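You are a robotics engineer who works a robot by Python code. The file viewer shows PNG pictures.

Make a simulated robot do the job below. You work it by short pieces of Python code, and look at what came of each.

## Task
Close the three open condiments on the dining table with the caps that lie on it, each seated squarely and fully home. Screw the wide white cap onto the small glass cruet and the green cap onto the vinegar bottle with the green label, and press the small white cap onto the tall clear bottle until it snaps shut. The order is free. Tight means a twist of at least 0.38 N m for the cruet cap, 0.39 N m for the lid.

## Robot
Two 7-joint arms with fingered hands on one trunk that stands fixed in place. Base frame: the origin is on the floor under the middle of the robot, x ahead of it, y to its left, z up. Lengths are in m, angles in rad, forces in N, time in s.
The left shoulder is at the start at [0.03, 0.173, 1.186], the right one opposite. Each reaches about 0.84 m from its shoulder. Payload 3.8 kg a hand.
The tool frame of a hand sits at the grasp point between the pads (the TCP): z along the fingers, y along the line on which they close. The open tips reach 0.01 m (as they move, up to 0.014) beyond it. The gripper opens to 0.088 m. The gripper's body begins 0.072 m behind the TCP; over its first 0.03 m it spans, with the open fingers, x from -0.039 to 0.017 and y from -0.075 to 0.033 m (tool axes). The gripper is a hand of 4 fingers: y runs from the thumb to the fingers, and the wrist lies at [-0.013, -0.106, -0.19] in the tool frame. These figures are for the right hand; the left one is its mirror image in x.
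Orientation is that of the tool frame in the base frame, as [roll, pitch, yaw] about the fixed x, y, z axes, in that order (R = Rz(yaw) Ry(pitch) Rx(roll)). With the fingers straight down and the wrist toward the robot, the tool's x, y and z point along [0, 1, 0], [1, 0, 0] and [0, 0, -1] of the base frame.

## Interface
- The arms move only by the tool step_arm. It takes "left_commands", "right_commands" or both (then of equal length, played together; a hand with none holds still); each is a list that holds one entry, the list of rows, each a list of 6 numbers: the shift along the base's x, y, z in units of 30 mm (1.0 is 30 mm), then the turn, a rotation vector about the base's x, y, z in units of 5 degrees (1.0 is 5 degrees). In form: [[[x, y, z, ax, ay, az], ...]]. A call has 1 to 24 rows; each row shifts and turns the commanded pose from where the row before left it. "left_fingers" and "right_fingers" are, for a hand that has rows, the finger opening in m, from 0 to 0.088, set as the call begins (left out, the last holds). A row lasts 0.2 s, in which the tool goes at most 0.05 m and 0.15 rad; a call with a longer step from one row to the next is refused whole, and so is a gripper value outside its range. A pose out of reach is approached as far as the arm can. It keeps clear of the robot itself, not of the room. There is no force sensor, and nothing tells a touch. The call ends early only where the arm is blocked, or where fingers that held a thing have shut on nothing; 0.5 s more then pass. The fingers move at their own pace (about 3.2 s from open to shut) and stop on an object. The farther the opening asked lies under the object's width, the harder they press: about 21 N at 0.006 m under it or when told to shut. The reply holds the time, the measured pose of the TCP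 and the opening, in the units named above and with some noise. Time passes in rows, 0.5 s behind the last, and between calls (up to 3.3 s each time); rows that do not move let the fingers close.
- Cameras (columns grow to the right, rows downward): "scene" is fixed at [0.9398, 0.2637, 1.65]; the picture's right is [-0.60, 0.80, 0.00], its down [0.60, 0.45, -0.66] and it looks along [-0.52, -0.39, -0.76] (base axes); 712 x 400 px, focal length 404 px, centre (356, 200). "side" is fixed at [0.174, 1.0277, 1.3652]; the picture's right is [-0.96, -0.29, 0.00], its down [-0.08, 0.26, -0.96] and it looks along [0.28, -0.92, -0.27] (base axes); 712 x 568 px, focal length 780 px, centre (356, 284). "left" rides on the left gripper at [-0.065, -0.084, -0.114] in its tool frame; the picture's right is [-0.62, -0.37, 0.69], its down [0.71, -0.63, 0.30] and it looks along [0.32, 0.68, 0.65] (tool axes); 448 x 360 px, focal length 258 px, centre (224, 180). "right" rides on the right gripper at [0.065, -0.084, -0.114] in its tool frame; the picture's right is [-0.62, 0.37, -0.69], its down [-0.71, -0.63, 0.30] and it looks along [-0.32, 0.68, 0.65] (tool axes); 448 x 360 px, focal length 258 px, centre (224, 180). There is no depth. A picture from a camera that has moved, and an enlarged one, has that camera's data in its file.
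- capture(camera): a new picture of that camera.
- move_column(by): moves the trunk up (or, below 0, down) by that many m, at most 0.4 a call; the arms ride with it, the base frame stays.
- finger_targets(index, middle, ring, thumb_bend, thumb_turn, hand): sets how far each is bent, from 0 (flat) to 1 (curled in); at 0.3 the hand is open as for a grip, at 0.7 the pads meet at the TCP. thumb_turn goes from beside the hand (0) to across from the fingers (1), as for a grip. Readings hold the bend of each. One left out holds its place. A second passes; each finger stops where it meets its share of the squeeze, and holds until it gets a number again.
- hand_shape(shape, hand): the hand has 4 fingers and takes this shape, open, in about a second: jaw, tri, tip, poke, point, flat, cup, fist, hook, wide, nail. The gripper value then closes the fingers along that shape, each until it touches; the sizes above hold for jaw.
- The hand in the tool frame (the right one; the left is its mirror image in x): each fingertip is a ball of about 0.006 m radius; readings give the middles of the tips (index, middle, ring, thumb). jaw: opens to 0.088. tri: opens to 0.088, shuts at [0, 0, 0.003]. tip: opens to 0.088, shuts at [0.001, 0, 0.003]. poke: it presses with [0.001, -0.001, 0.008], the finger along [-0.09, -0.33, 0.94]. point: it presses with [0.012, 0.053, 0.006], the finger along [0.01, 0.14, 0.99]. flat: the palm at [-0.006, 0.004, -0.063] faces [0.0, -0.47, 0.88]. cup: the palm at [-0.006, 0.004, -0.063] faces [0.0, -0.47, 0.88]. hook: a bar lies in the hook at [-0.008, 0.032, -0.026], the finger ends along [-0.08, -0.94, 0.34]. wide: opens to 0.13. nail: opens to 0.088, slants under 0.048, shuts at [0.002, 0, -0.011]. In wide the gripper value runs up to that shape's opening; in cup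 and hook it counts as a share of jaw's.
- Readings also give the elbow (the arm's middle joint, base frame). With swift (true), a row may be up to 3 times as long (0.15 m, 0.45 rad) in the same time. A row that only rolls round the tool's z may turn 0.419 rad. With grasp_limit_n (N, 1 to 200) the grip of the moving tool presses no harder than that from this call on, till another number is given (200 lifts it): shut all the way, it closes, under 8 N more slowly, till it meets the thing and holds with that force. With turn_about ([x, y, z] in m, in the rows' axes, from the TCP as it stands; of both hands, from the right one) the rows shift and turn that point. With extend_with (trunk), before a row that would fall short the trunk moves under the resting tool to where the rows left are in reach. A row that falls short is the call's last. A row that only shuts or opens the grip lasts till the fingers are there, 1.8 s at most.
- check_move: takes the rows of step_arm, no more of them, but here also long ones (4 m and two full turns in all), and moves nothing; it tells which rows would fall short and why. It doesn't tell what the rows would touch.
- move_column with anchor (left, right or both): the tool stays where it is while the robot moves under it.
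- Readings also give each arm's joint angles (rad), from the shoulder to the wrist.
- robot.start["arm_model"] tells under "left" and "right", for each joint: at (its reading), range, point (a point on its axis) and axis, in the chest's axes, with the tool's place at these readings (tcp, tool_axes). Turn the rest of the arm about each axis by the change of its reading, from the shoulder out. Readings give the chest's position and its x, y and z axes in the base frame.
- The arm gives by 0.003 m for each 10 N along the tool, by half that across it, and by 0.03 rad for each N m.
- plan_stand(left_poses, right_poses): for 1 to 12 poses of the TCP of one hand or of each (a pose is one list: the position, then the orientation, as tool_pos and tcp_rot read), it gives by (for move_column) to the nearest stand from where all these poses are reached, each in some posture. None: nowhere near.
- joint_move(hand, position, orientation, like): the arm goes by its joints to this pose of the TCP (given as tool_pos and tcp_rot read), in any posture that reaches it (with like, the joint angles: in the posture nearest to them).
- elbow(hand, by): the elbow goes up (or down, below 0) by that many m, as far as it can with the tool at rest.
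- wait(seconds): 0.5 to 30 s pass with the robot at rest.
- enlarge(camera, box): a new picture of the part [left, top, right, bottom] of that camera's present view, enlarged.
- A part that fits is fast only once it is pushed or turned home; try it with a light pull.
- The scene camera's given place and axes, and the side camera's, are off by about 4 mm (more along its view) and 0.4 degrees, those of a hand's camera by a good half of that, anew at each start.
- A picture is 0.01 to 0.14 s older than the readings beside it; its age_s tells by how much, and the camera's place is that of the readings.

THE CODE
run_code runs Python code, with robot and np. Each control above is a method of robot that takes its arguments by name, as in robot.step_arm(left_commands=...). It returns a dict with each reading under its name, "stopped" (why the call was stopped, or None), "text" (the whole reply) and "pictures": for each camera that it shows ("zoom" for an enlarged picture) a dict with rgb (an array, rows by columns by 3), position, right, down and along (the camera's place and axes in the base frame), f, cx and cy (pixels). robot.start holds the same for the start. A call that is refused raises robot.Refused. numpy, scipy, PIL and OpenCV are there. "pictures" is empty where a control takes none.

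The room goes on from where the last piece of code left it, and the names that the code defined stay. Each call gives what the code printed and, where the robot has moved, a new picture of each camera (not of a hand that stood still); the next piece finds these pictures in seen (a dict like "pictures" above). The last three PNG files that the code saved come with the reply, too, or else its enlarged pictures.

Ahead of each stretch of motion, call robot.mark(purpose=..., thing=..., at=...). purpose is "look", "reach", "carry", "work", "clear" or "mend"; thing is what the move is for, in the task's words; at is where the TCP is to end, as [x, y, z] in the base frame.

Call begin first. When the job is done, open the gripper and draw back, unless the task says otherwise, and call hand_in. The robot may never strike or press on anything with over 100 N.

Request:
begin()

```text
The code runs in /workdir/runs/start0.
clock: 0.0
left_tool_pos: [0.5302, 0.1941, 1.1983]
left_tcp_rot: [3.14, 0.001, 1.572]
left_finger_gap: 0.0879
left_shape: jaw
left_bend: [0.3, 0.3, 0.3, 0.3, 0.97]
left_fingertips: [[-0.0053, 0.0488, 0.002], [0.0088, 0.0501, 0.0027], [0.0228, 0.0497, 0.0], [0.0002, -0.0503, 0.0014]]
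left_joint angles: [-0.108, 0.25, -0.014, 1.787, -0.668, 0.555, 0.456]
left_elbow: [0.1418, 0.2664, 1.4737]
right_tool_pos: [0.537, -0.2543, 1.1597]
right_tcp_rot: [3.141, 0.0, 1.571]
right_finger_gap: 0.0874
right_shape: jaw
right_bend: [0.3, 0.3, 0.3, 0.3, 0.97]
right_fingertips: [[0.0051, 0.0493, 0.0019], [-0.0085, 0.0495, 0.0031], [-0.0228, 0.0503, 0.0005], [0.0003, -0.0499, 0.0011]]
right_joint angles: [0.267, 0.291, 0.23, 1.791, -0.709, 0.471, 0.356]
right_elbow: [0.1534, -0.3012, 1.4568]
trunk travel left (down, up): [-0.193, 0.397]
chest position: [0.0005, -0.0004, 1.1865]
chest axes: [[1.0, -0.0002, -0.0003], [0.0002, 1.0, 0.0], [0.0003, 0.0, 1.0]]
at 0 s; pictures: scene, right, left, side
```

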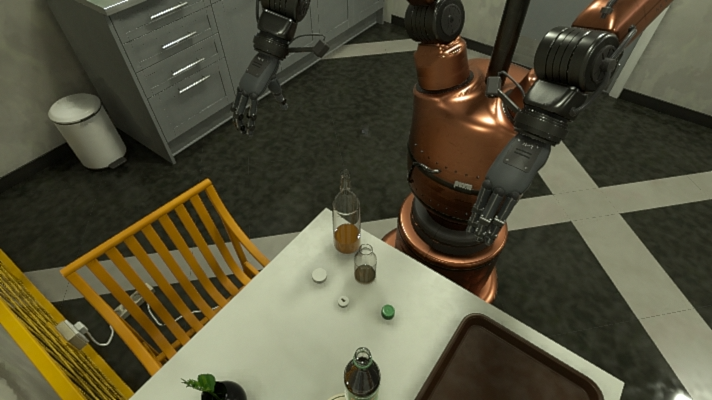

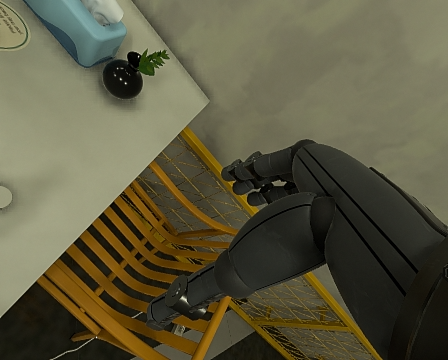

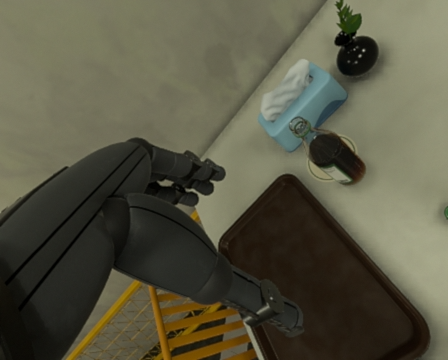

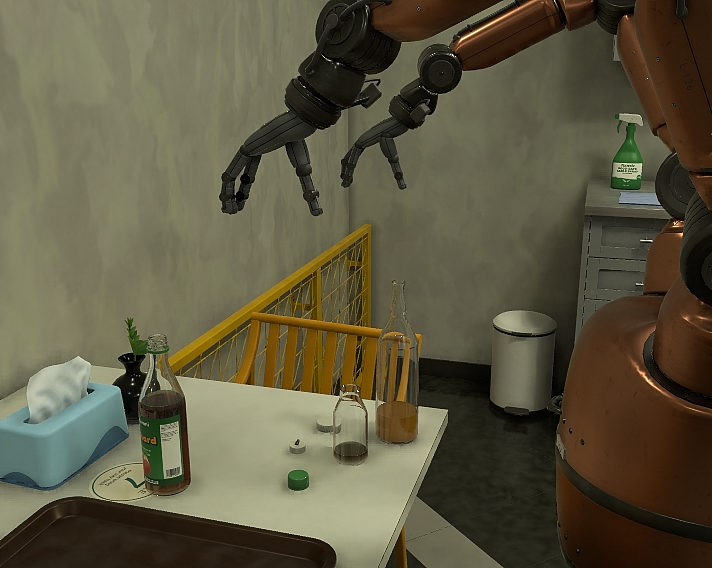

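```python
import json
print(robot.start.keys())
print(json.dumps(robot.start['arm_model'], default=lambda o: np.array(o).tolist()))
for k,v in robot.start['pictures'].items():
    print(k, {a:(b if a!='rgb' else b.shape) for a,b in v.items()})
r1=robot.enlarge(camera='scene', box=[295,160,415,330])
r2=robot.enlarge(camera='side', box=[270,270,450,500])
r3=robot.enlarge(camera='side', box=[100,320,240,510])
for r in (r1,r2,r3):
    v=r['pictures']['zoom']; print({a:(b if a!='rgb' else b.shape) for a,b in v.items()})
```

```text
dict_keys(['stopped', 'text', 'clock', 'left_tool_pos', 'left_tcp_rot', 'left_finger_gap', 'left_shape', 'left_bend', 'left_fingertips', 'left_joint angles', 'left_elbow', 'right_tool_pos', 'right_tcp_rot', 'right_finger_gap', 'right_shape', 'right_bend', 'right_fingertips', 'right_joint angles', 'right_elbow', 'trunk travel left (down, up)', 'chest position', 'chest axes', 'pictures', 'arm_model'])
{"left": {"at": [-0.10891, 0.25011, -0.01379, 1.78687, -0.66898, 0.55571, 0.45623], "range": [[-2.25147, 2.25147], [-1.46608, 2.05949], [-2.56563, 2.56563], [0.03491, 2.56563], [-2.86234, 2.86234], [-2.00713, 2.00713], [-3.00197, 3.00197]], "point": [[0.0297, 0.1192, -0.1483], [0.0297, 0.1735, 0.0003], [0.0535, 0.2032, 0.0892], [0.1431, 0.2664, 0.2896], [0.2437, 0.2536, 0.2825], [0.4237, 0.2065, 0.2029], [0.4659, 0.2065, 0.147]], "axis": [[-0.0002, 0.3429, 0.9394], [0.1087, 0.9338, -0.3409], [-0.2457, -0.307, -0.9195], [0.0954, 0.9363, -0.3381], [-0.8895, 0.2326, 0.3932], [0.352, 0.8977, 0.2651], [-0.602, 0.0002, 0.7985]], "slides": [false, false, false, false, false, false, false], "tcp": [0.5297, 0.1939, 0.0131], "tool_axes": [[0.0002, 1.0, -0.0001], [1.0, -0.0002, 0.0002], [0.0002, -0.0001, -1.0]]}, "right": {"at": [0.26686, 0.29217, 0.23108, 1.79071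, -0.70913, 0.47072, 0.35657], "range": [[-2.25147, 2.25147], [-1.46608, 2.05949], [-2.56563, 2.56563], [0.03491, 2.56563], [-2.86234, 2.86234], [-2.00713, 2.00713], [-3.00197, 3.00197]], "point": [[0.0297, -0.1192, -0.1483], [0.0297, -0.1734, 0.0003], [0.0565, -0.2121, 0.0848], [0.1532, -0.2997, 0.2723], [0.2537, -0.2979, 0.257], [0.431, -0.2659, 0.1648], [0.4731, -0.2659, 0.1089]], "axis": [[0.0002, 0.3429, -0.9394], [0.2637, 0.9061, 0.3308], [0.2776, -0.3997, 0.8736], [0.0451, 0.9138, 0.4038], [0.876, 0.1581, -0.4557], [-0.2785, 0.9372, -0.2102], [0.6021, -0.0001, -0.7985]], "slides": [false, false, false, false, false, false, false], "tcp": [0.5369, -0.2534, -0.025], "tool_axes": [[0.0003, 1.0, 0.0], [1.0, -0.0003, 0.0003], [0.0003, 0.0, -1.0]]}}
scene {'position': array([0.9398, 0.2637, 1.65  ]), 'right': array([-0.6007,  0.7995,  0.    ]), 'down': array([ 0.6038,  0.4537, -0.6554]), 'along': array([-0.524 , -0.3937, -0.7553]), 'f': 404.1, 'cx': 356.0, 'cy': 200.0, 'age_s': 0.077, 'rgb': (400, 712, 3)}
right {'position': array([ 0.4532, -0.1886,  1.2747]), 'right': array([ 0.368 , -0.6208,  0.6923]), 'down': array([-0.6306, -0.7137, -0.3048]), 'along': array([ 0.6832, -0.3244, -0.6542]), 'f': 258.3, 'cx': 224.0, 'cy': 180.0, 'age_s': 0.034, 'rgb': (360, 448, 3)}
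left {'position': array([0.4489, 0.1286, 1.3112]), 'right': array([-0.3679, -0.6201, -0.6929]), 'down': array([-0.6294,  0.7146, -0.3054]), 'along': array([ 0.6845,  0.3238, -0.6532]), 'f': 258.3, 'cx': 224.0, 'cy': 180.0, 'age_s': 0.03, 'rgb': (360, 448, 3)}
side {'position': array([0.174 , 1.0277, 1.3652]), 'right': array([-0.9564, -0.292 ,  0.    ]), 'down': array([-0.0793,  0.2597, -0.9624]), 'along': array([ 0.281 , -0.9205, -0.2715]), 'f': 780.3, 'cx': 356.0, 'cy': 284.0, 'age_s': 0.099, 'rgb': (568, 712, 3)}
{'position': array([0.9398, 0.2637, 1.65  ]), 'right': array([-0.6007,  0.7995,  0.    ]), 'down': array([ 0.6038,  0.4537, -0.6554]), 'along': array([-0.524 , -0.3937, -0.7553]), 'f': 950.9, 'cx': 358.4, 'cy': 94.1, 'age_s': 0.077, 'rgb': (400, 712, 3)}
{'position': array([0.174 , 1.0277, 1.3652]), 'right': array([-0.9564, -0.292 ,  0.    ]), 'down': array([-0.0793,  0.2597, -0.9624]), 'along': array([ 0.281 , -0.9205, -0.2715]), 'f': 1927.0, 'cx': 346.1, 'cy': 34.6, 'age_s': 0.099, 'rgb': (568, 712, 3)}
{'position': array([0.174 , 1.0277, 1.3652]), 'right': array([-0.9564, -0.292 ,  0.    ]), 'down': array([-0.0793,  0.2597, -0.9624]), 'along': array([ 0.281 , -0.9205, -0.2715]), 'f': 2332.6, 'cx': 912.0, 'cy': -107.6, 'age_s': 0.099, 'rgb': (568, 712, 3)}
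at 0 s; pictures: 002_zoom.png, 003_zoom.png, 004_zoom.png
```

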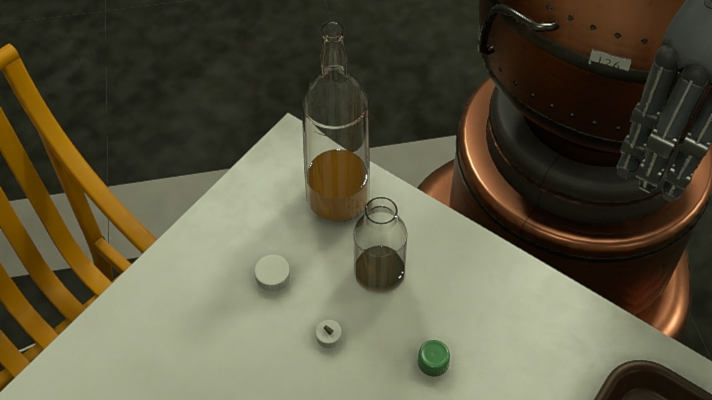

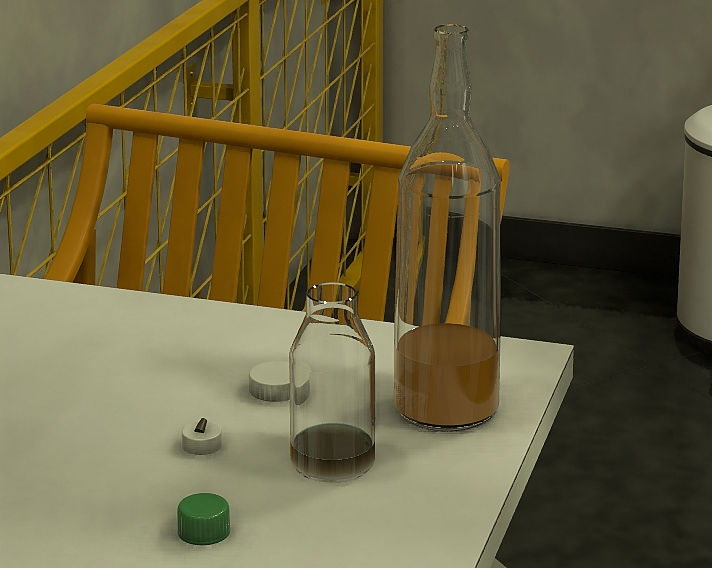

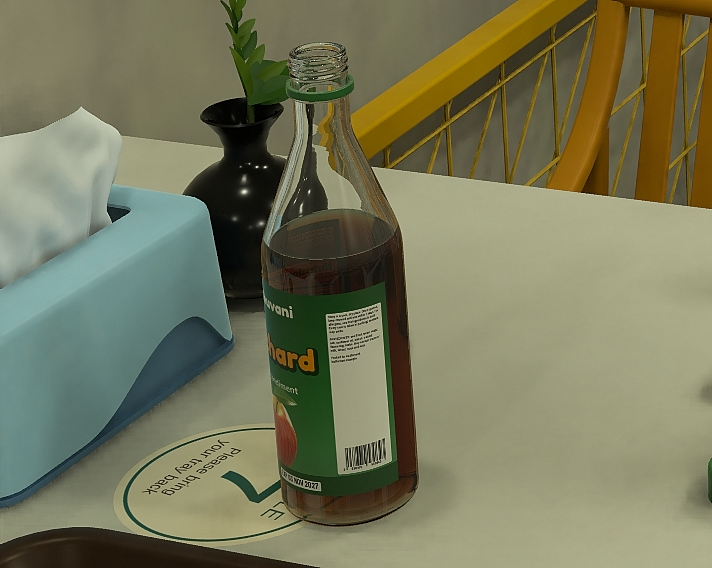

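```python
from PIL import Image, ImageDraw
import cv2
from scipy.spatial.transform import Rotation as Rot
def ray(p,u,v):
    d=p['along']+p['right']*(u-p['cx'])/p['f']+p['down']*(v-p['cy'])/p['f']
    return np.array(p['position']),d/np.linalg.norm(d)
def proj(p,X):
    d=np.array(X)-p['position']; z=d@p['along']
    return np.stack([p['cx']+p['f']*(d@p['right'])/z, p['cy']+p['f']*(d@p['down'])/z],-1)
def tri(rs):
    A=np.zeros((3,3));b=np.zeros(3)
    for o,d in rs:
        M=np.eye(3)-np.outer(d,d);A+=M;b+=M@o
    X=np.linalg.solve(A,b)
    return X,[float(np.linalg.norm(np.cross(X-o,d))) for o,d in rs]
def onz(p,u,v,z):
    o,d=ray(p,u,v); return o+d*(z-o[2])/d[2]
def zoom(cam,box):
    return robot.enlarge(camera=cam,box=[float(b) for b in box])['pictures']['zoom']
def save(p,name): Image.fromarray(p['rgb'] if isinstance(p,dict) else p).save(name)
np.set_printoptions(precision=4,suppress=True)
Z={}
Z['sc_caps']=zoom('scene',[295,258,413,324])
Z['si_caps']=zoom('side',[265,405,383,499])
Z['sc_vin']=zoom('scene',[303,334,421,400])
```

```text
at 0 s; pictures: 005_zoom.png, 006_zoom.png, 007_zoom.png
```

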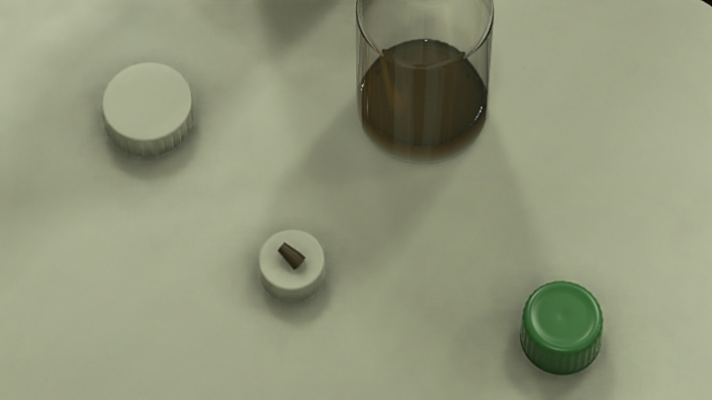

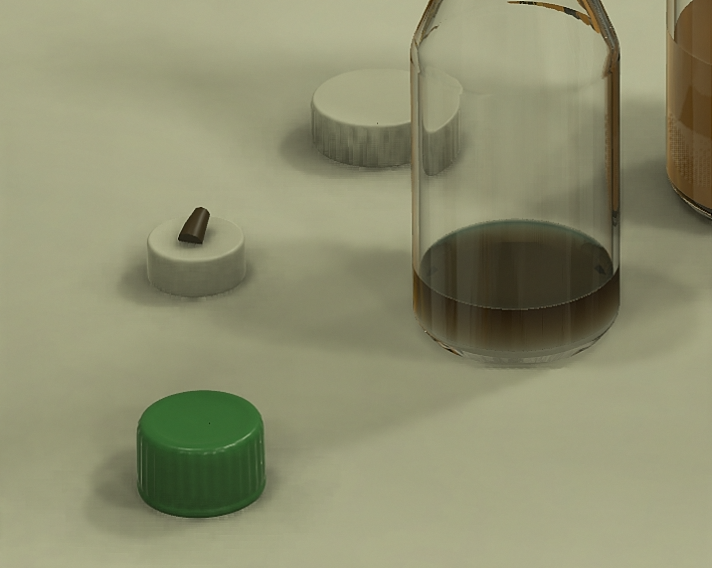

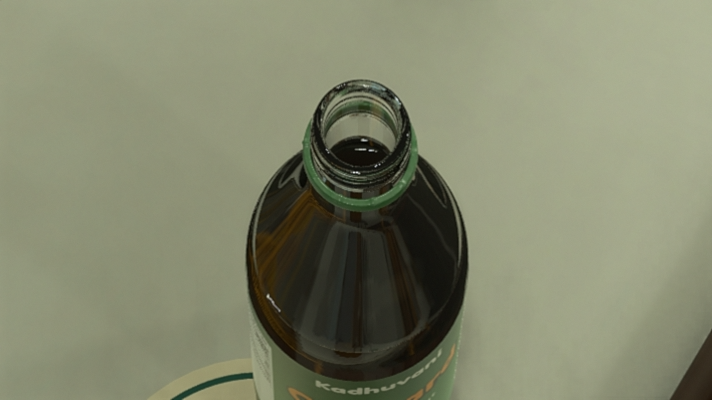

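```python
Z['si_vin']=zoom('side',[98,310,216,404])
Z['si_tall']=zoom('side',[338,265,456,359])
Z['si_cru']=zoom('side',[310,375,428,469])
```

```text
at 0 s; pictures: 008_zoom.png, 009_zoom.png, 010_zoom.png
```

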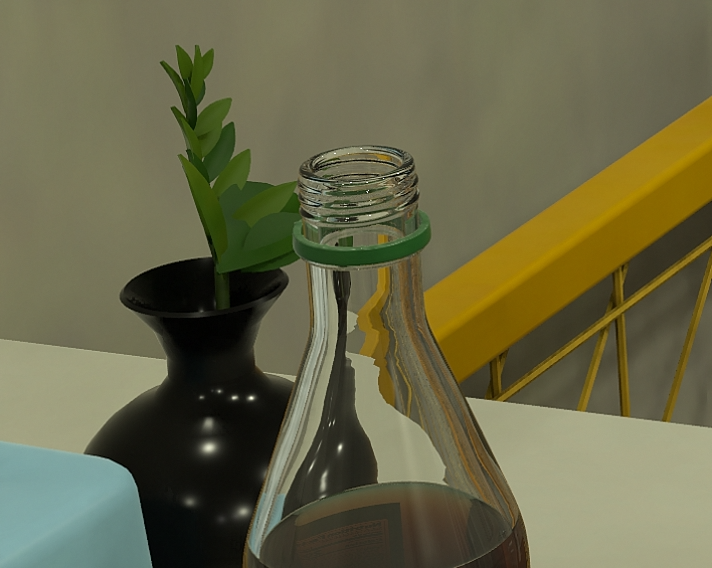

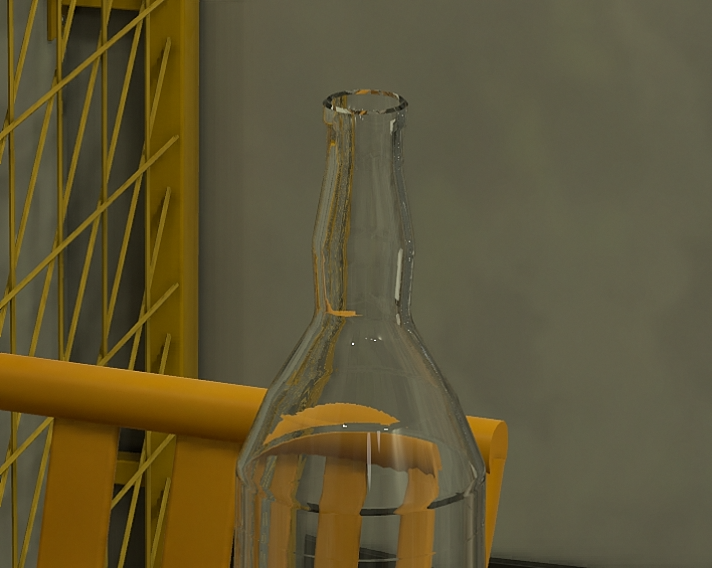

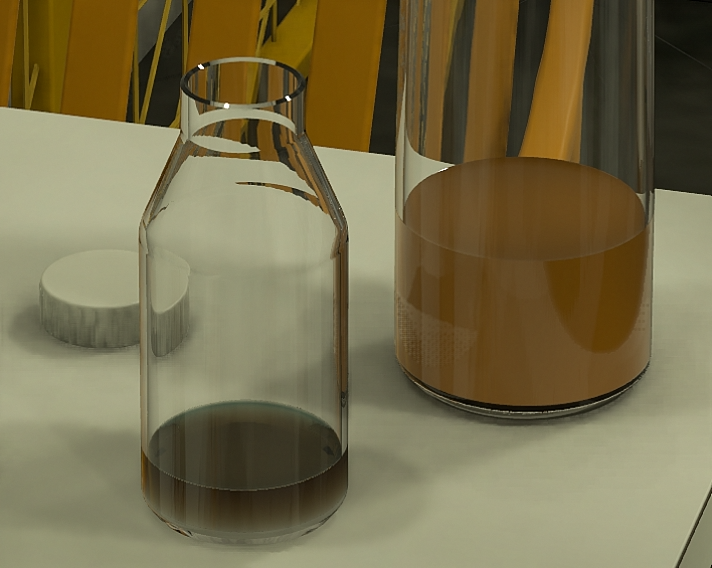

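```python
Z['sc_tall']=zoom('scene',[288,160,406,226])
Z['sc_cru']=zoom('scene',[298,222,416,288])
Z['le_vin']=zoom('left',[275,105,385,193])
```

```text
at 0 s; pictures: 011_zoom.png, 012_zoom.png, 013_zoom.png
```

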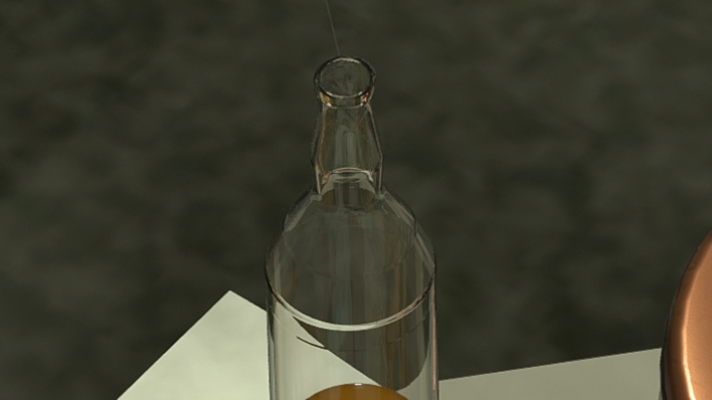

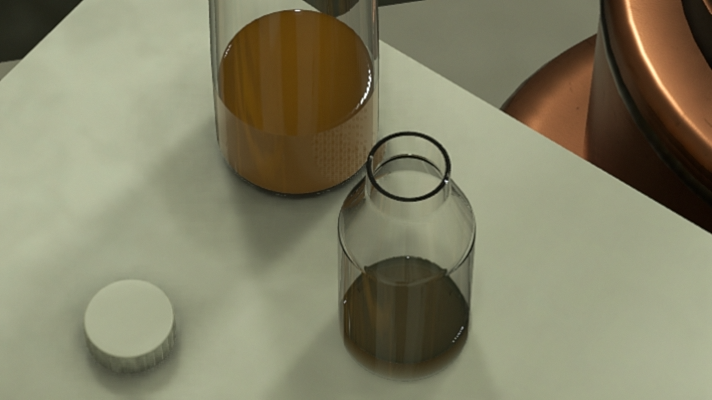

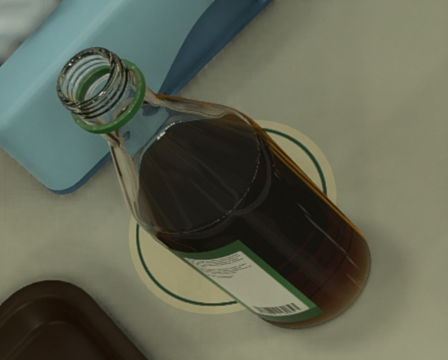

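```python
obs={
'wide':[('sc_caps',147,101.5),('si_caps',387,97)],
'small':[('sc_caps',292,259.5),('si_caps',195.5,238)],
'green':[('sc_caps',562.5,316),('si_caps',200.5,420)],
'vin':[('sc_vin',361,124),('si_vin',357,163)],
'tall':[('sc_tall',345,78),('si_tall',365.5,101)],
'cru':[('sc_cru',408.5,166),('si_cru',243.5,82)],
}
P={}
for k,o in obs.items():
    X,e=tri([ray(Z[c],u,v) for c,u,v in o]);P[k]=X;print(k,X,e)
print(tri([ray(Z['sc_vin'],361,124),ray(Z['le_vin'],86,77)]),tri([ray(Z['si_vin'],357,163),ray(Z['le_vin'],86,77)]))
def size(p,X,px): return px*((X-p['position'])@p['along'])/p['f']
for k,c,px in [('wide','sc_caps',89),('wide','si_caps',153),('small','sc_caps',66),('small','si_caps',99),('green','sc_caps',82),('green','si_caps',129),('vin','sc_vin',96),('vin','si_vin',114),('tall','sc_tall',62),('tall','si_tall',86),('cru','sc_cru',85),('cru','si_cru',125)]:
    print(k,c,size(Z[c],P[k],px))
# table corner
print(tri([ray(r1['pictures']['zoom'],288.5,113.5),ray(r2['pictures']['zoom'],573.5,345.5)]))
print('body', size(Z['si_cru'],P['cru']-[0,0,.05],208),size(Z['si_cru'],P['tall']-[0,0,.2],258), size(r3['pictures']['zoom'],P['vin']-[0,0,.12],141))
```

```text
wide [ 0.5776 -0.1218  0.7755] [0.005534331651505794, 0.0055343316515059394]
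small [ 0.5987 -0.0298  0.7751] [0.0039282492841237835, 0.00392824928412379]
green [0.5583 0.0699 0.7819] [0.0033837702890734804, 0.0033837702890734786]
vin [0.7408 0.1278 0.9979] [0.002468071954731199, 0.00246807195473138]
tall [ 0.4586 -0.1267  1.0315] [0.0035291370893897034, 0.0035291370893898028]
cru [ 0.5094 -0.0319  0.8824] [0.0034492280659081933, 0.0034492280659081088]
(array([0.7416, 0.1275, 0.9933]), [0.0010055133671079677, 0.0010055133671080167]) (array([0.7382, 0.1267, 0.9984]), [0.0007584657611084273, 0.0007584657611082173])
wide sc_caps 0.036573065842054234
wide si_caps 0.043273259487683464
small sc_caps 0.025851537702439854
small si_caps 0.026347124545746725
green sc_caps 0.03133646334579319
green si_caps 0.031454823173854965
vin sc_vin 0.02560116478249982
vin si_vin 0.026327981331253823
tall sc_tall 0.022195657631239887
tall si_tall 0.022525167342041876
cru sc_cru 0.03212769577383863
cru si_cru 0.03187707622694657
(array([ 0.3952, -0.2515,  0.7632]), [0.004972061912309827, 0.004972061912309923])
body 0.053643174479717344 0.07055103407659077 0.06769678199703781
at 0 s; pictures: none, as the robot has not moved
```

```python
S0=robot.start
def pose(r,h): return np.array(r[h+'_tool_pos']),Rot.from_euler('xyz',r[h+'_tcp_rot']).as_matrix()
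def tips(r,h):
    p,R=pose(r,h); return p+np.array(r[h+'_fingertips'])@R.T
def overlay(p,pts,rad=None,col=(255,0,0),img=None):
    im=(p['rgb'] if img is None else img).copy()
    for X in pts:
        u,v=proj(p,X)
        rr=2 if rad is None else rad*p['f']/((X-p['position'])@p['along'])
        cv2.circle(im,(int(round(u*16)),int(round(v*16))),int(round(rr*16)),col,1,cv2.LINE_AA,4)
    return im
def bright(im,g=0.6): return (255*(im/255.0)**g).astype(np.uint8)
Z['si_lh']=zoom('side',[170,0,450,224])
Z['si_lt']=zoom('side',[212,140,330,234])
Z['si_rt']=zoom('side',[320,110,438,204])
pl,Rl=pose(S0,'left')
grid=[pl+Rl@np.array([0,y,z]) for y in np.arange(-0.16,0.081,0.02) for z in np.arange(-0.24,0.001,0.02)]
im=overlay(Z['si_lh'],grid,img=bright(Z['si_lh']['rgb']),col=(0,255,255))
im=overlay(Z['si_lh'],[pl,pl+Rl@np.array([0.013,-0.106,-0.19]),pl+Rl@np.array([-0.065,-0.084,-0.114])],0.003,img=im)
save(im,'a.png')
save(overlay(Z['si_lt'],tips(S0,'left'),0.006,img=bright(Z['si_lt']['rgb'])),'b.png')
save(overlay(Z['si_rt'],tips(S0,'right'),0.006,img=bright(Z['si_rt']['rgb'])),'c.png')
```

```text
at 0 s; pictures: a.png, b.png, c.png
```

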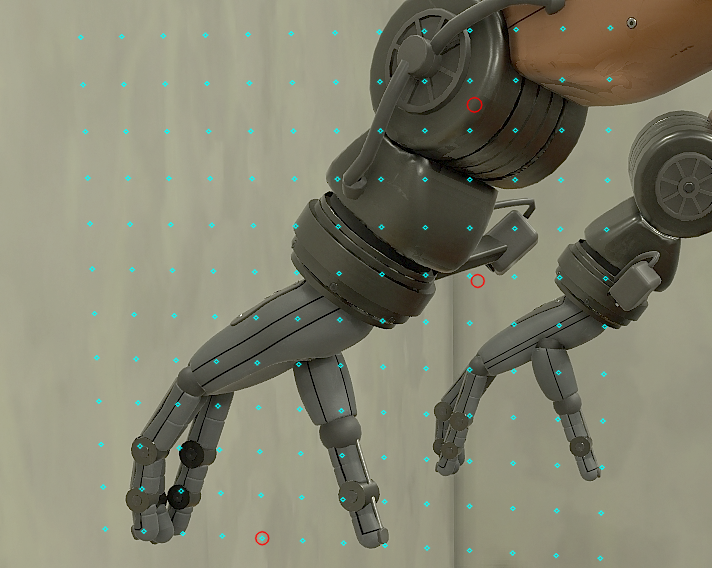

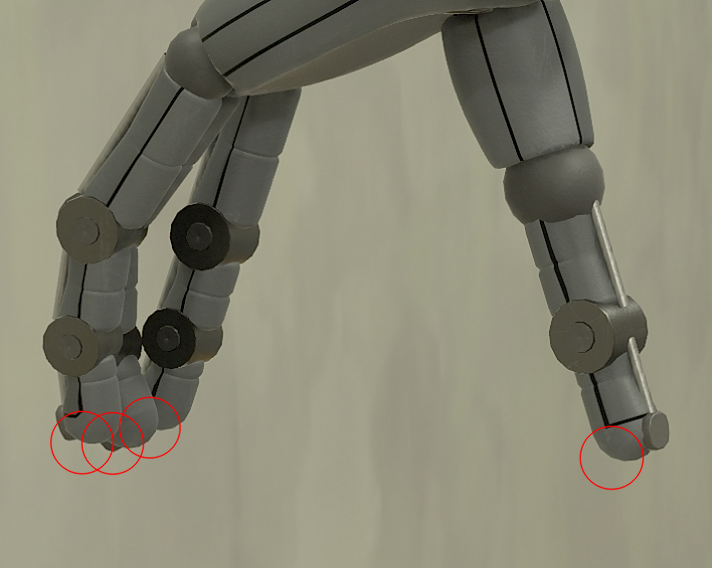

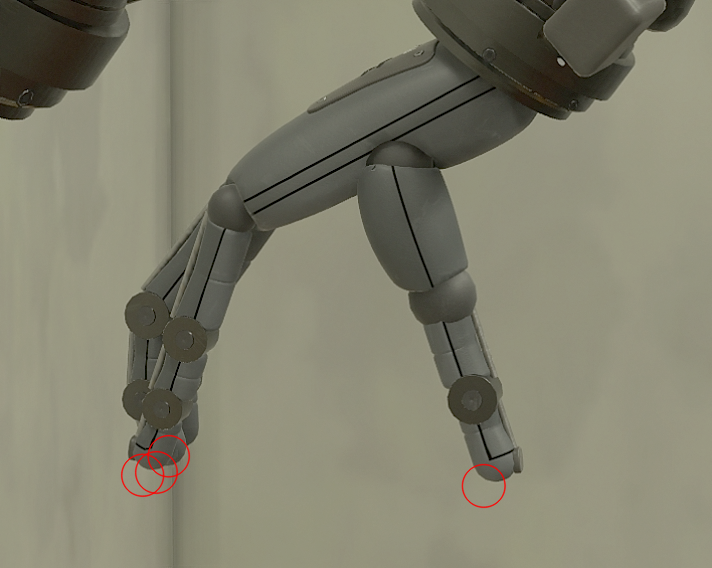

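```python
Z['sc_lt']=zoom('scene',[430,185,548,251])
Z['sc_rt']=zoom('scene',[205,78,323,144])
save(overlay(Z['sc_lt'],tips(S0,'left'),0.006,img=bright(Z['sc_lt']['rgb'])),'a.png')
save(overlay(Z['sc_rt'],tips(S0,'right'),0.006,img=bright(Z['sc_rt']['rgb'])),'b.png')
pr=S0['pictures']['right'];plf=S0['pictures']['left']
save(np.hstack([overlay(plf,tips(S0,'left'),0.006,img=bright(plf['rgb'])),overlay(pr,tips(S0,'right'),0.006,img=bright(pr['rgb']))]),'c.png')
```

```text
at 0 s; pictures: a.png, b.png, c.png
```

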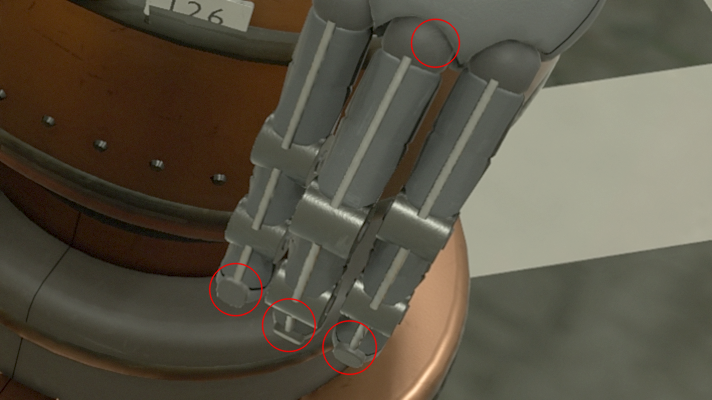

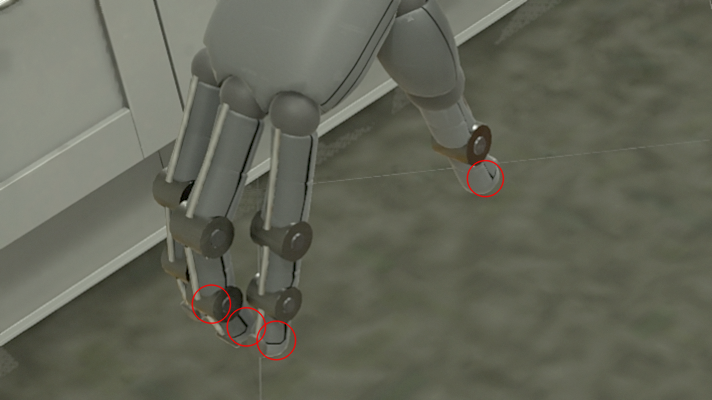

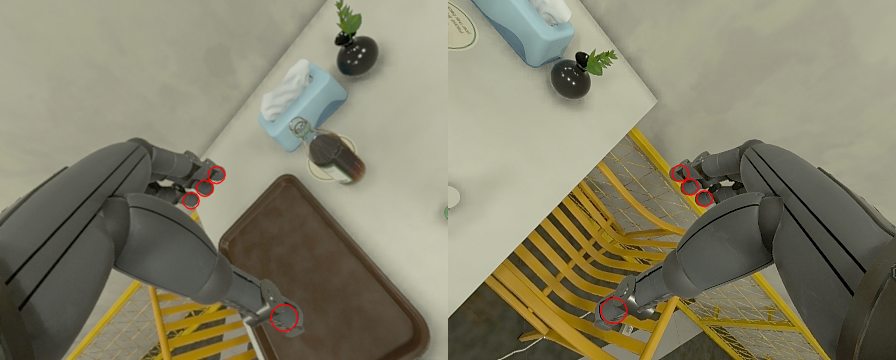

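```python
from scipy.optimize import least_squares
Z['r1']=r1['pictures']['zoom'];Z['r2']=r2['pictures']['zoom'];Z['r3']=r3['pictures']['zoom']
def camname(p):
    if np.linalg.norm(p['position']-S0['pictures']['scene']['position'])<1e-3: return 'scene'
    if np.linalg.norm(p['position']-S0['pictures']['side']['position'])<1e-3: return 'side'
    return 'hand'
def corr(p,c):
    q=dict(p);Rm=Rot.from_rotvec(c[3:]).as_matrix()
    q['position']=p['position']+c[:3]
    for k in('right','down','along'): q[k]=Rm@p[k]
    return q
TL=tips(S0,'left');TR=tips(S0,'right')
known=[(Z['si_lt'],622,429,TL[3],1.0),(Z['si_rt'],494,460,TR[3],1.0),(Z['si_lt'],92,412,TL[2],1.5),(Z['si_lt'],165,400,TL[0],1.5),(Z['si_rt'],159,447,TR[0],1.5),
       (Z['sc_rt'],479,175,TR[3],1.0),(Z['sc_rt'],276,339,TR[0],1.0),(Z['sc_lt'],241,279,TL[0],2.0),(Z['sc_lt'],355,338,TL[2],2.0)]
obs['wide']=[('sc_caps',147,101.5),('si_caps',375.5,97)]
obs['corner']=[('r1',288.5,113.5),('r2',573.5,345.5)]
obs['vin']=[('sc_vin',361,124),('si_vin',357,163),('le_vin',86,77)]
def fitcal(known,obs,verbose=True):
    names=list(obs)
    X0=np.array([tri([ray(Z[c],u,v) for c,u,v in obs[k]])[0] for k in names])
    def res(x):
        C={'scene':x[:6],'side':x[6:12],'hand':x[12:18]};r=[]
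        r+=list(x[:3]/0.003)+list(x[3:6]/0.005)+list(x[6:9]/0.003)+list(x[9:12]/0.005)+list(x[12:15]/0.002)+list(x[15:18]/0.003)
        for p,u,v,X,s in known:
            q=corr(p,C[camname(p)]);d=(X-q['position'])@q['along']
            r+=list((proj(q,X)-[u,v])*d/q['f']/(0.001*s))
        for i,k in enumerate(names):
            X=x[18+3*i:21+3*i]
            for c,u,v in obs[k]:
                q=corr(Z[c],C[camname(Z[c])]);d=(X-q['position'])@q['along']
                r+=list((proj(q,X)-[u,v])*d/q['f']/(0.001 if k=='corner' else 0.0004))
        return np.array(r)
    s=least_squares(res,np.r_[np.zeros(18),X0.ravel()],x_scale=0.001)
    cov=np.linalg.inv(s.jac.T@s.jac);sd=np.sqrt(np.diag(cov))
    if verbose:
        print('cost',s.cost,'\n',s.x[:18].reshape(3,6)); print(np.round(s.fun[18:],1))
        for i,k in enumerate(names): print(k,s.x[18+3*i:21+3*i],sd[18+3*i:21+3*i])
    return {'scene':s.x[:6],'side':s.x[6:12],'hand':np.zeros(6)},{k:s.x[18+3*i:21+3*i] for i,k in enumerate(names)}
CAL,P=fitcal(known,obs)
def cal(p): return corr(p,CAL[camname(p)])
```

```text
cost 4.35127404148838 
 [[ 0.0014 -0.0001 -0.0026 -0.0027  0.0005 -0.0038]
 [-0.0004  0.0003 -0.0016  0.0053 -0.0025  0.0023]
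 [ 0.0002  0.0009  0.0002  0.0007 -0.0003  0.0006]]
[ 0.3 -0.   0.5 -0.6  0.2  0.5 -0.5  0.1 -0.9  0.3  1.1  0.5 -0.8 -0.1
 -0.3  0.2 -0.2  0.   0.  -0.1 -0.1  0.  -0.  -0.3 -0.2  0.2 -0.  -0.1
 -0.1  0.  -0.1  0.3  0.3 -0.1 -0.1  0.  -0.   0.1  0.  -0.1 -0.   0.
  0.  -0.   0.  -0.2 -0.2  0.1]
wide [ 0.5809 -0.1203  0.771 ] [0.0012 0.0016 0.0015]
small [ 0.6004 -0.0297  0.7693] [0.0012 0.0014 0.0015]
green [0.56   0.0702 0.7763] [0.0012 0.0014 0.0014]
vin [0.7427 0.1278 0.993 ] [0.001  0.001  0.0011]
tall [ 0.4597 -0.126   1.0267] [0.0007 0.001  0.0008]
cru [ 0.5107 -0.0314  0.8772] [0.001  0.0012 0.0011]
corner [ 0.3964 -0.2509  0.7576] [0.0014 0.0023 0.002 ]
at 0 s; pictures: none, as the robot has not moved
```

```python
def circ(im,p,c,r,col=(255,0,0),n=(0,0,1)):
    n=np.array(n,float);n/=np.linalg.norm(n);a=np.cross([0,1,0],n);a/=np.linalg.norm(a);b=np.cross(n,a)
    t=np.linspace(0,2*np.pi,60);pts=np.array(c)+r*(np.outer(np.cos(t),a)+np.outer(np.sin(t),b))
    cv2.polylines(im,[np.round(proj(p,pts)*16).astype(np.int32)],True,col,1,cv2.LINE_AA,4)
def zfront(p,c,r,u,v):
    o,d=ray(p,u,v);oc=o[:2]-c[:2];a=d[:2]@d[:2];b=2*oc@d[:2];cc=oc@oc-r*r
    t=(-b-np.sqrt(b*b-4*a*cc))/(2*a);return o+t*d
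q=cal(Z['si_caps'])
print(zfront(q,P['green'],0.0157,201,517),zfront(q,P['small'],0.0131,196,296),zfront(q,P['wide'],0.0183,376,167))
ZT=0.757
ims=[]
for n in('si_caps','si_cru','r3'):
    q=cal(Z[n]);im=q['rgb'].copy()
    for k,r in(('green',0.0157),('small',0.0131),('wide',0.0183)):
        circ(im,q,P[k],r);circ(im,q,[*P[k][:2],ZT],r)
    for k,r,rb,zs in(('cru',0.016,0.0268,[ZT,0.845]),('tall',0.011,0.0353,[ZT,0.93]),('vin',0.013,0.034,[ZT,0.89])):
        circ(im,q,P[k],r)
        for z in zs: circ(im,q,[*P[k][:2],z],rb,(0,0,255))
    save(im,n+'.png')
# surroundings
qs=cal(S0['pictures']['scene']);qi=cal(S0['pictures']['side'])
print('table near-left',onz(qs,624,383,ZT),'far right',onz(pr,210,101,ZT))
print('tray',onz(qs,470,314,ZT+0.02),onz(qs,603,390,ZT+0.02),onz(plf,288,174,ZT+0.02),onz(plf,219,245,ZT+0.02))
print('tissue base',onz(plf,291,152,ZT),onz(plf,347,97,ZT), onz(qi,129,436,ZT),onz(qi,47,490,ZT))
print('vase',onz(pr,122,80,ZT+0.04),onz(plf,358,57,ZT+0.04))
```

```text
[0.5545 0.085  0.7591] [ 0.5956 -0.0175  0.7593] [ 0.5749 -0.103   0.7586]
table near-left [0.3929 0.5526 0.757 ] far right [ 1.1937 -0.2513  0.757 ]
tray [0.4561 0.2259 0.777 ] [0.4449 0.5154 0.777 ] [0.846  0.2289 0.777 ] [0.8464 0.513  0.777 ]
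tissue base [0.9043 0.1878 0.757 ] [0.8945 0.0027 0.757 ] [0.8918 0.0016 0.757 ] [0.9111 0.1867 0.757 ]
vase [ 0.9146 -0.0723  0.797 ] [ 0.9193 -0.0719  0.797 ]
at 0 s; pictures: si_caps.png, si_cru.png, r3.png
```

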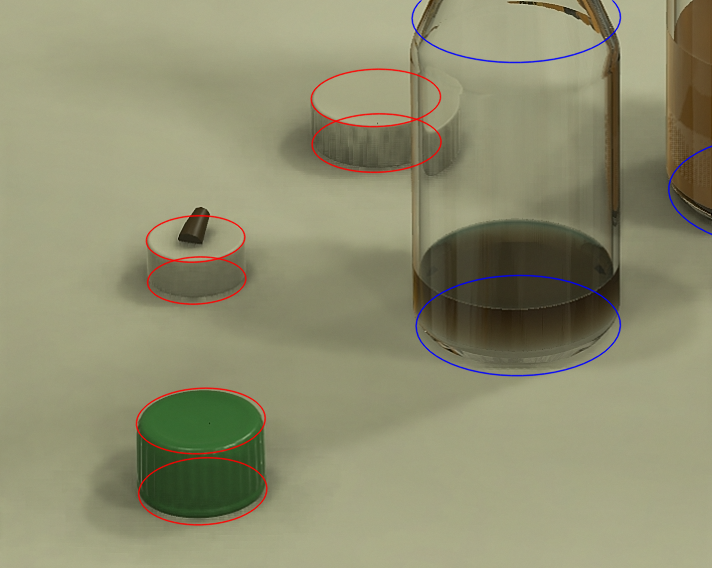

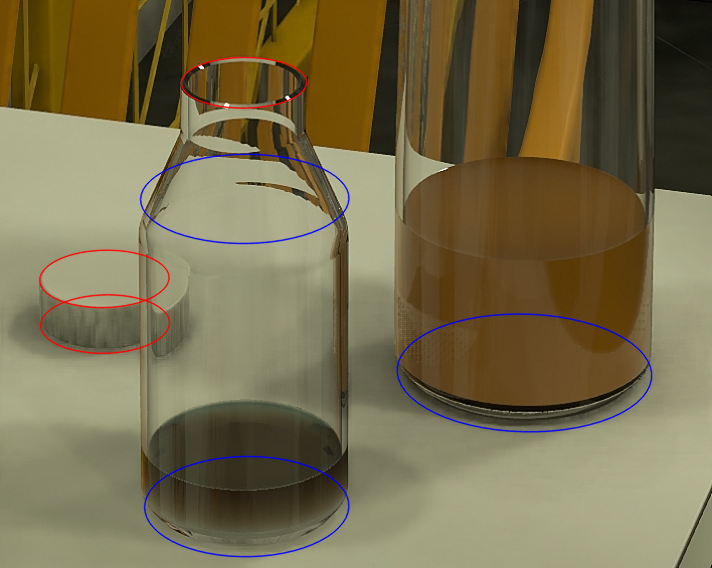

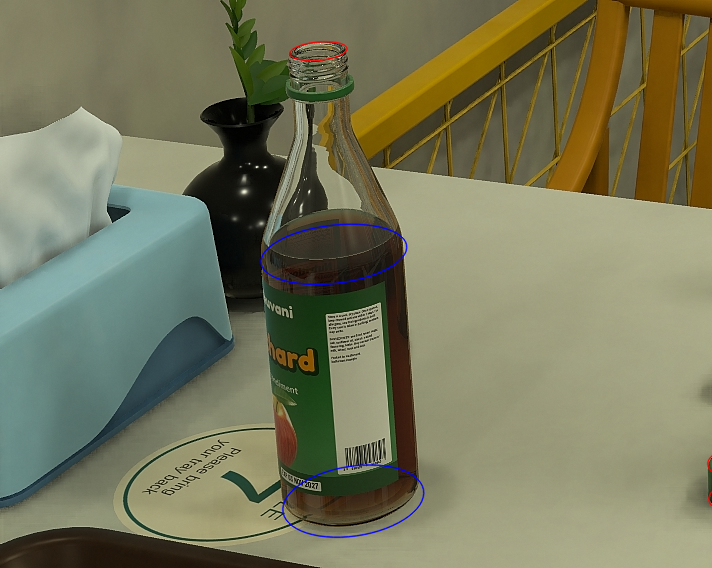

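```python
ZT=0.7588
AM=S0['arm_model']
def rodr(a,t):
    K=np.array([[0,-a[2],a[1]],[a[2],0,-a[0]],[-a[1],a[0],0]]);return np.eye(3)+np.sin(t)*K+(1-np.cos(t))*K@K
_A={h:(np.array(AM[h]['point']),np.array(AM[h]['axis'])/np.linalg.norm(AM[h]['axis'],axis=1)[:,None],np.array(AM[h]['at']),np.array(AM[h]['tcp']),np.array(AM[h]['tool_axes']).T,np.array(AM[h]['range'])) for h in AM}
def fk(h,q,chest=(0,0,1.1865)):
    pts,axs,at,tcp,Rt,_=_A[h];R=np.eye(3);t=np.array(chest,float);PP=[];AA=[]
    for i in range(7):
        PP.append(R@pts[i]+t);AA.append(R@axs[i])
        Ri=rodr(axs[i],q[i]-at[i]);t=t+R@(pts[i]-Ri@pts[i]);R=R@Ri
    return R@tcp+t,R@Rt,np.array(PP),np.array(AA)
def ik(h,p,R,q0,chest=(0,0,1.1865),it=80):
    q=np.array(q0,float);rg=_A[h][5]
    for _ in range(it):
        x,Rx,PP,AA=fk(h,q,chest)
        e=np.r_[p-x,0.3*Rot.from_matrix(R@Rx.T).as_rotvec()]
        if np.linalg.norm(e)<1e-4:break
        J=np.vstack([np.cross(AA,x-PP).T,0.3*AA.T])
        dq=J.T@np.linalg.solve(J@J.T+1e-4*np.eye(6),e)
        lock=((q<=rg[:,0]+0.031)&(dq<0))|((q>=rg[:,1]-0.031)&(dq>0))
        if lock.any():
            J[:,lock]=0;dq=J.T@np.linalg.solve(J@J.T+1e-4*np.eye(6),e)
        dq*=min(1,0.3/np.abs(dq).max());q=np.clip(q+dq,rg[:,0]+0.03,rg[:,1]-0.03)
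    return q,np.linalg.norm(e)
D=np.deg2rad
def Rdown(az):
    # fingers straight down, wrist at azimuth az (deg) seen from the TCP
    y=-np.array([np.cos(D(az)),np.sin(D(az)),0]);z=np.array([0,0,-1.]);return np.column_stack([np.cross(y,z),y,z])
def eul(R): return Rot.from_matrix(R).as_euler('xyz').tolist()
def row(p0,R0,p1,R1): return list((np.array(p1)-p0)/0.03)+list(Rot.from_matrix(R1@R0.T).as_rotvec()/D(5))
def chk(h,wps,st=None):
    p,R=pose(st or S0,h);rows=[]
    for p1,R1 in wps: rows.append([float(a) for a in row(p,R,p1,R1)]);p,R=np.array(p1),R1
    return robot.check_move(**{h+'_commands':[rows]})
for name,pt in(('cru',P['cru']),('work',np.array([0.47,0.08,0.993])),('work2',np.array([0.55,0.09,0.993]))):
    for azs in (range(180,-200,-20),range(180,400,20)):
        r=chk('right',[(pt,Rdown(a)) for a in azs]);print(name,list(azs)[:2],r['text'])
r=chk('left',[(P['vin'],Rdown(a)) for a in range(180,60,-10)]);print(r['text'])
r=chk('left',[(P['vin'],Rdown(a)) for a in range(180,300,10)]);print(r['text']);print(r.keys())
```

```text
cru [180, 160] right hand would fall short: row 18, 19 (row 18: joint 5, 7 at its end (1 is at the shoulder); short by 0.001 m and 0.175 rad; another posture of the arm reaches the last pose; with extend_with the robot looks for a place from which the rows are in reach)
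right fingertips at the last pose, as now bent (base frame): [[0.56, -0.025, 0.876], [0.561, -0.039, 0.875], [0.561, -0.053, 0.878], [0.461, -0.03, 0.877]]
cru [180, 200] every row is in reach
right fingertips at the last pose, as now bent (base frame): [[0.467, -0.052, 0.876], [0.461, -0.039, 0.875], [0.456, -0.026, 0.878], [0.558, -0.013, 0.877]]
work [180, 160] right hand would fall short: row 5, 6, 7, 8, 9, 10, 11, 12, 13, 14 (row 5: the arm would meet the other arm; short by 0.0 m and 0.052 rad; another posture of the arm reaches the last pose; with extend_with the robot looks for a place from which the rows are in reach)
right fingertips at the last pose, as now bent (base frame): [[0.519, 0.086, 0.992], [0.52, 0.072, 0.991], [0.52, 0.058, 0.994], [0.42, 0.081, 0.993]]
work [180, 200] every row is in reach
right fingertips at the last pose, as now bent (base frame): [[0.426, 0.059, 0.992], [0.42, 0.072, 0.991], [0.415, 0.085, 0.994], [0.517, 0.098, 0.993]]
work2 [180, 160] right hand would fall short: row 4, 5, 6, 7, 8, 9, 10, 11, 12, 13 (row 4: the arm would meet the other arm; short by 0.0 m and 0.314 rad; another posture of the arm reaches the last pose; with extend_with the robot looks for a place from which the rows are in reach)
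right fingertips at the last pose, as now bent (base frame): [[0.599, 0.096, 0.992], [0.6, 0.082, 0.991], [0.6, 0.068, 0.994], [0.5, 0.091, 0.993]]
work2 [180, 200] right hand would fall short: row 8, 9, 10, 11 (row 8: the arm is stretched; short by 0.001 m and 0.209 rad; no clear posture reaches the last pose from here; with extend_with the robot looks for a place from which the rows are in reach)
right fingertips at the last pose, as now bent (base frame): [[0.506, 0.069, 0.992], [0.5, 0.082, 0.991], [0.495, 0.095, 0.994], [0.597, 0.108, 0.993]]
left hand would fall short: row 5, 6, 7, 8, 9, 10, 11, 12 (row 5: the arm is stretched; short by 0.002 m and 0.192 rad; no clear posture reaches the last pose from here; with extend_with the robot looks for a place from which the rows are in reach)
left fingertips at the last pose, as now bent (base frame): [[0.721, 0.083, 0.991], [0.734, 0.077, 0.99], [0.747, 0.073, 0.993], [0.76, 0.174, 0.992]]
left hand would fall short: row 5, 6, 7, 8, 9, 10, 11, 12 (row 5: the arm is stretched; short by 0.002 m and 0.087 rad; no clear posture reaches the last pose from here; with extend_with the robot looks for a place from which the rows are in reach)
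left fingertips at the last pose, as now bent (base frame): [[0.73, 0.175, 0.991], [0.717, 0.171, 0.99], [0.704, 0.167, 0.993], [0.76, 0.081, 0.992]]
dict_keys(['stopped', 'text', 'left hand would fall short', 'left fingertips at the last pose, as now bent (base frame)', 'pictures'])
at 0 s; pictures: scene, side
```

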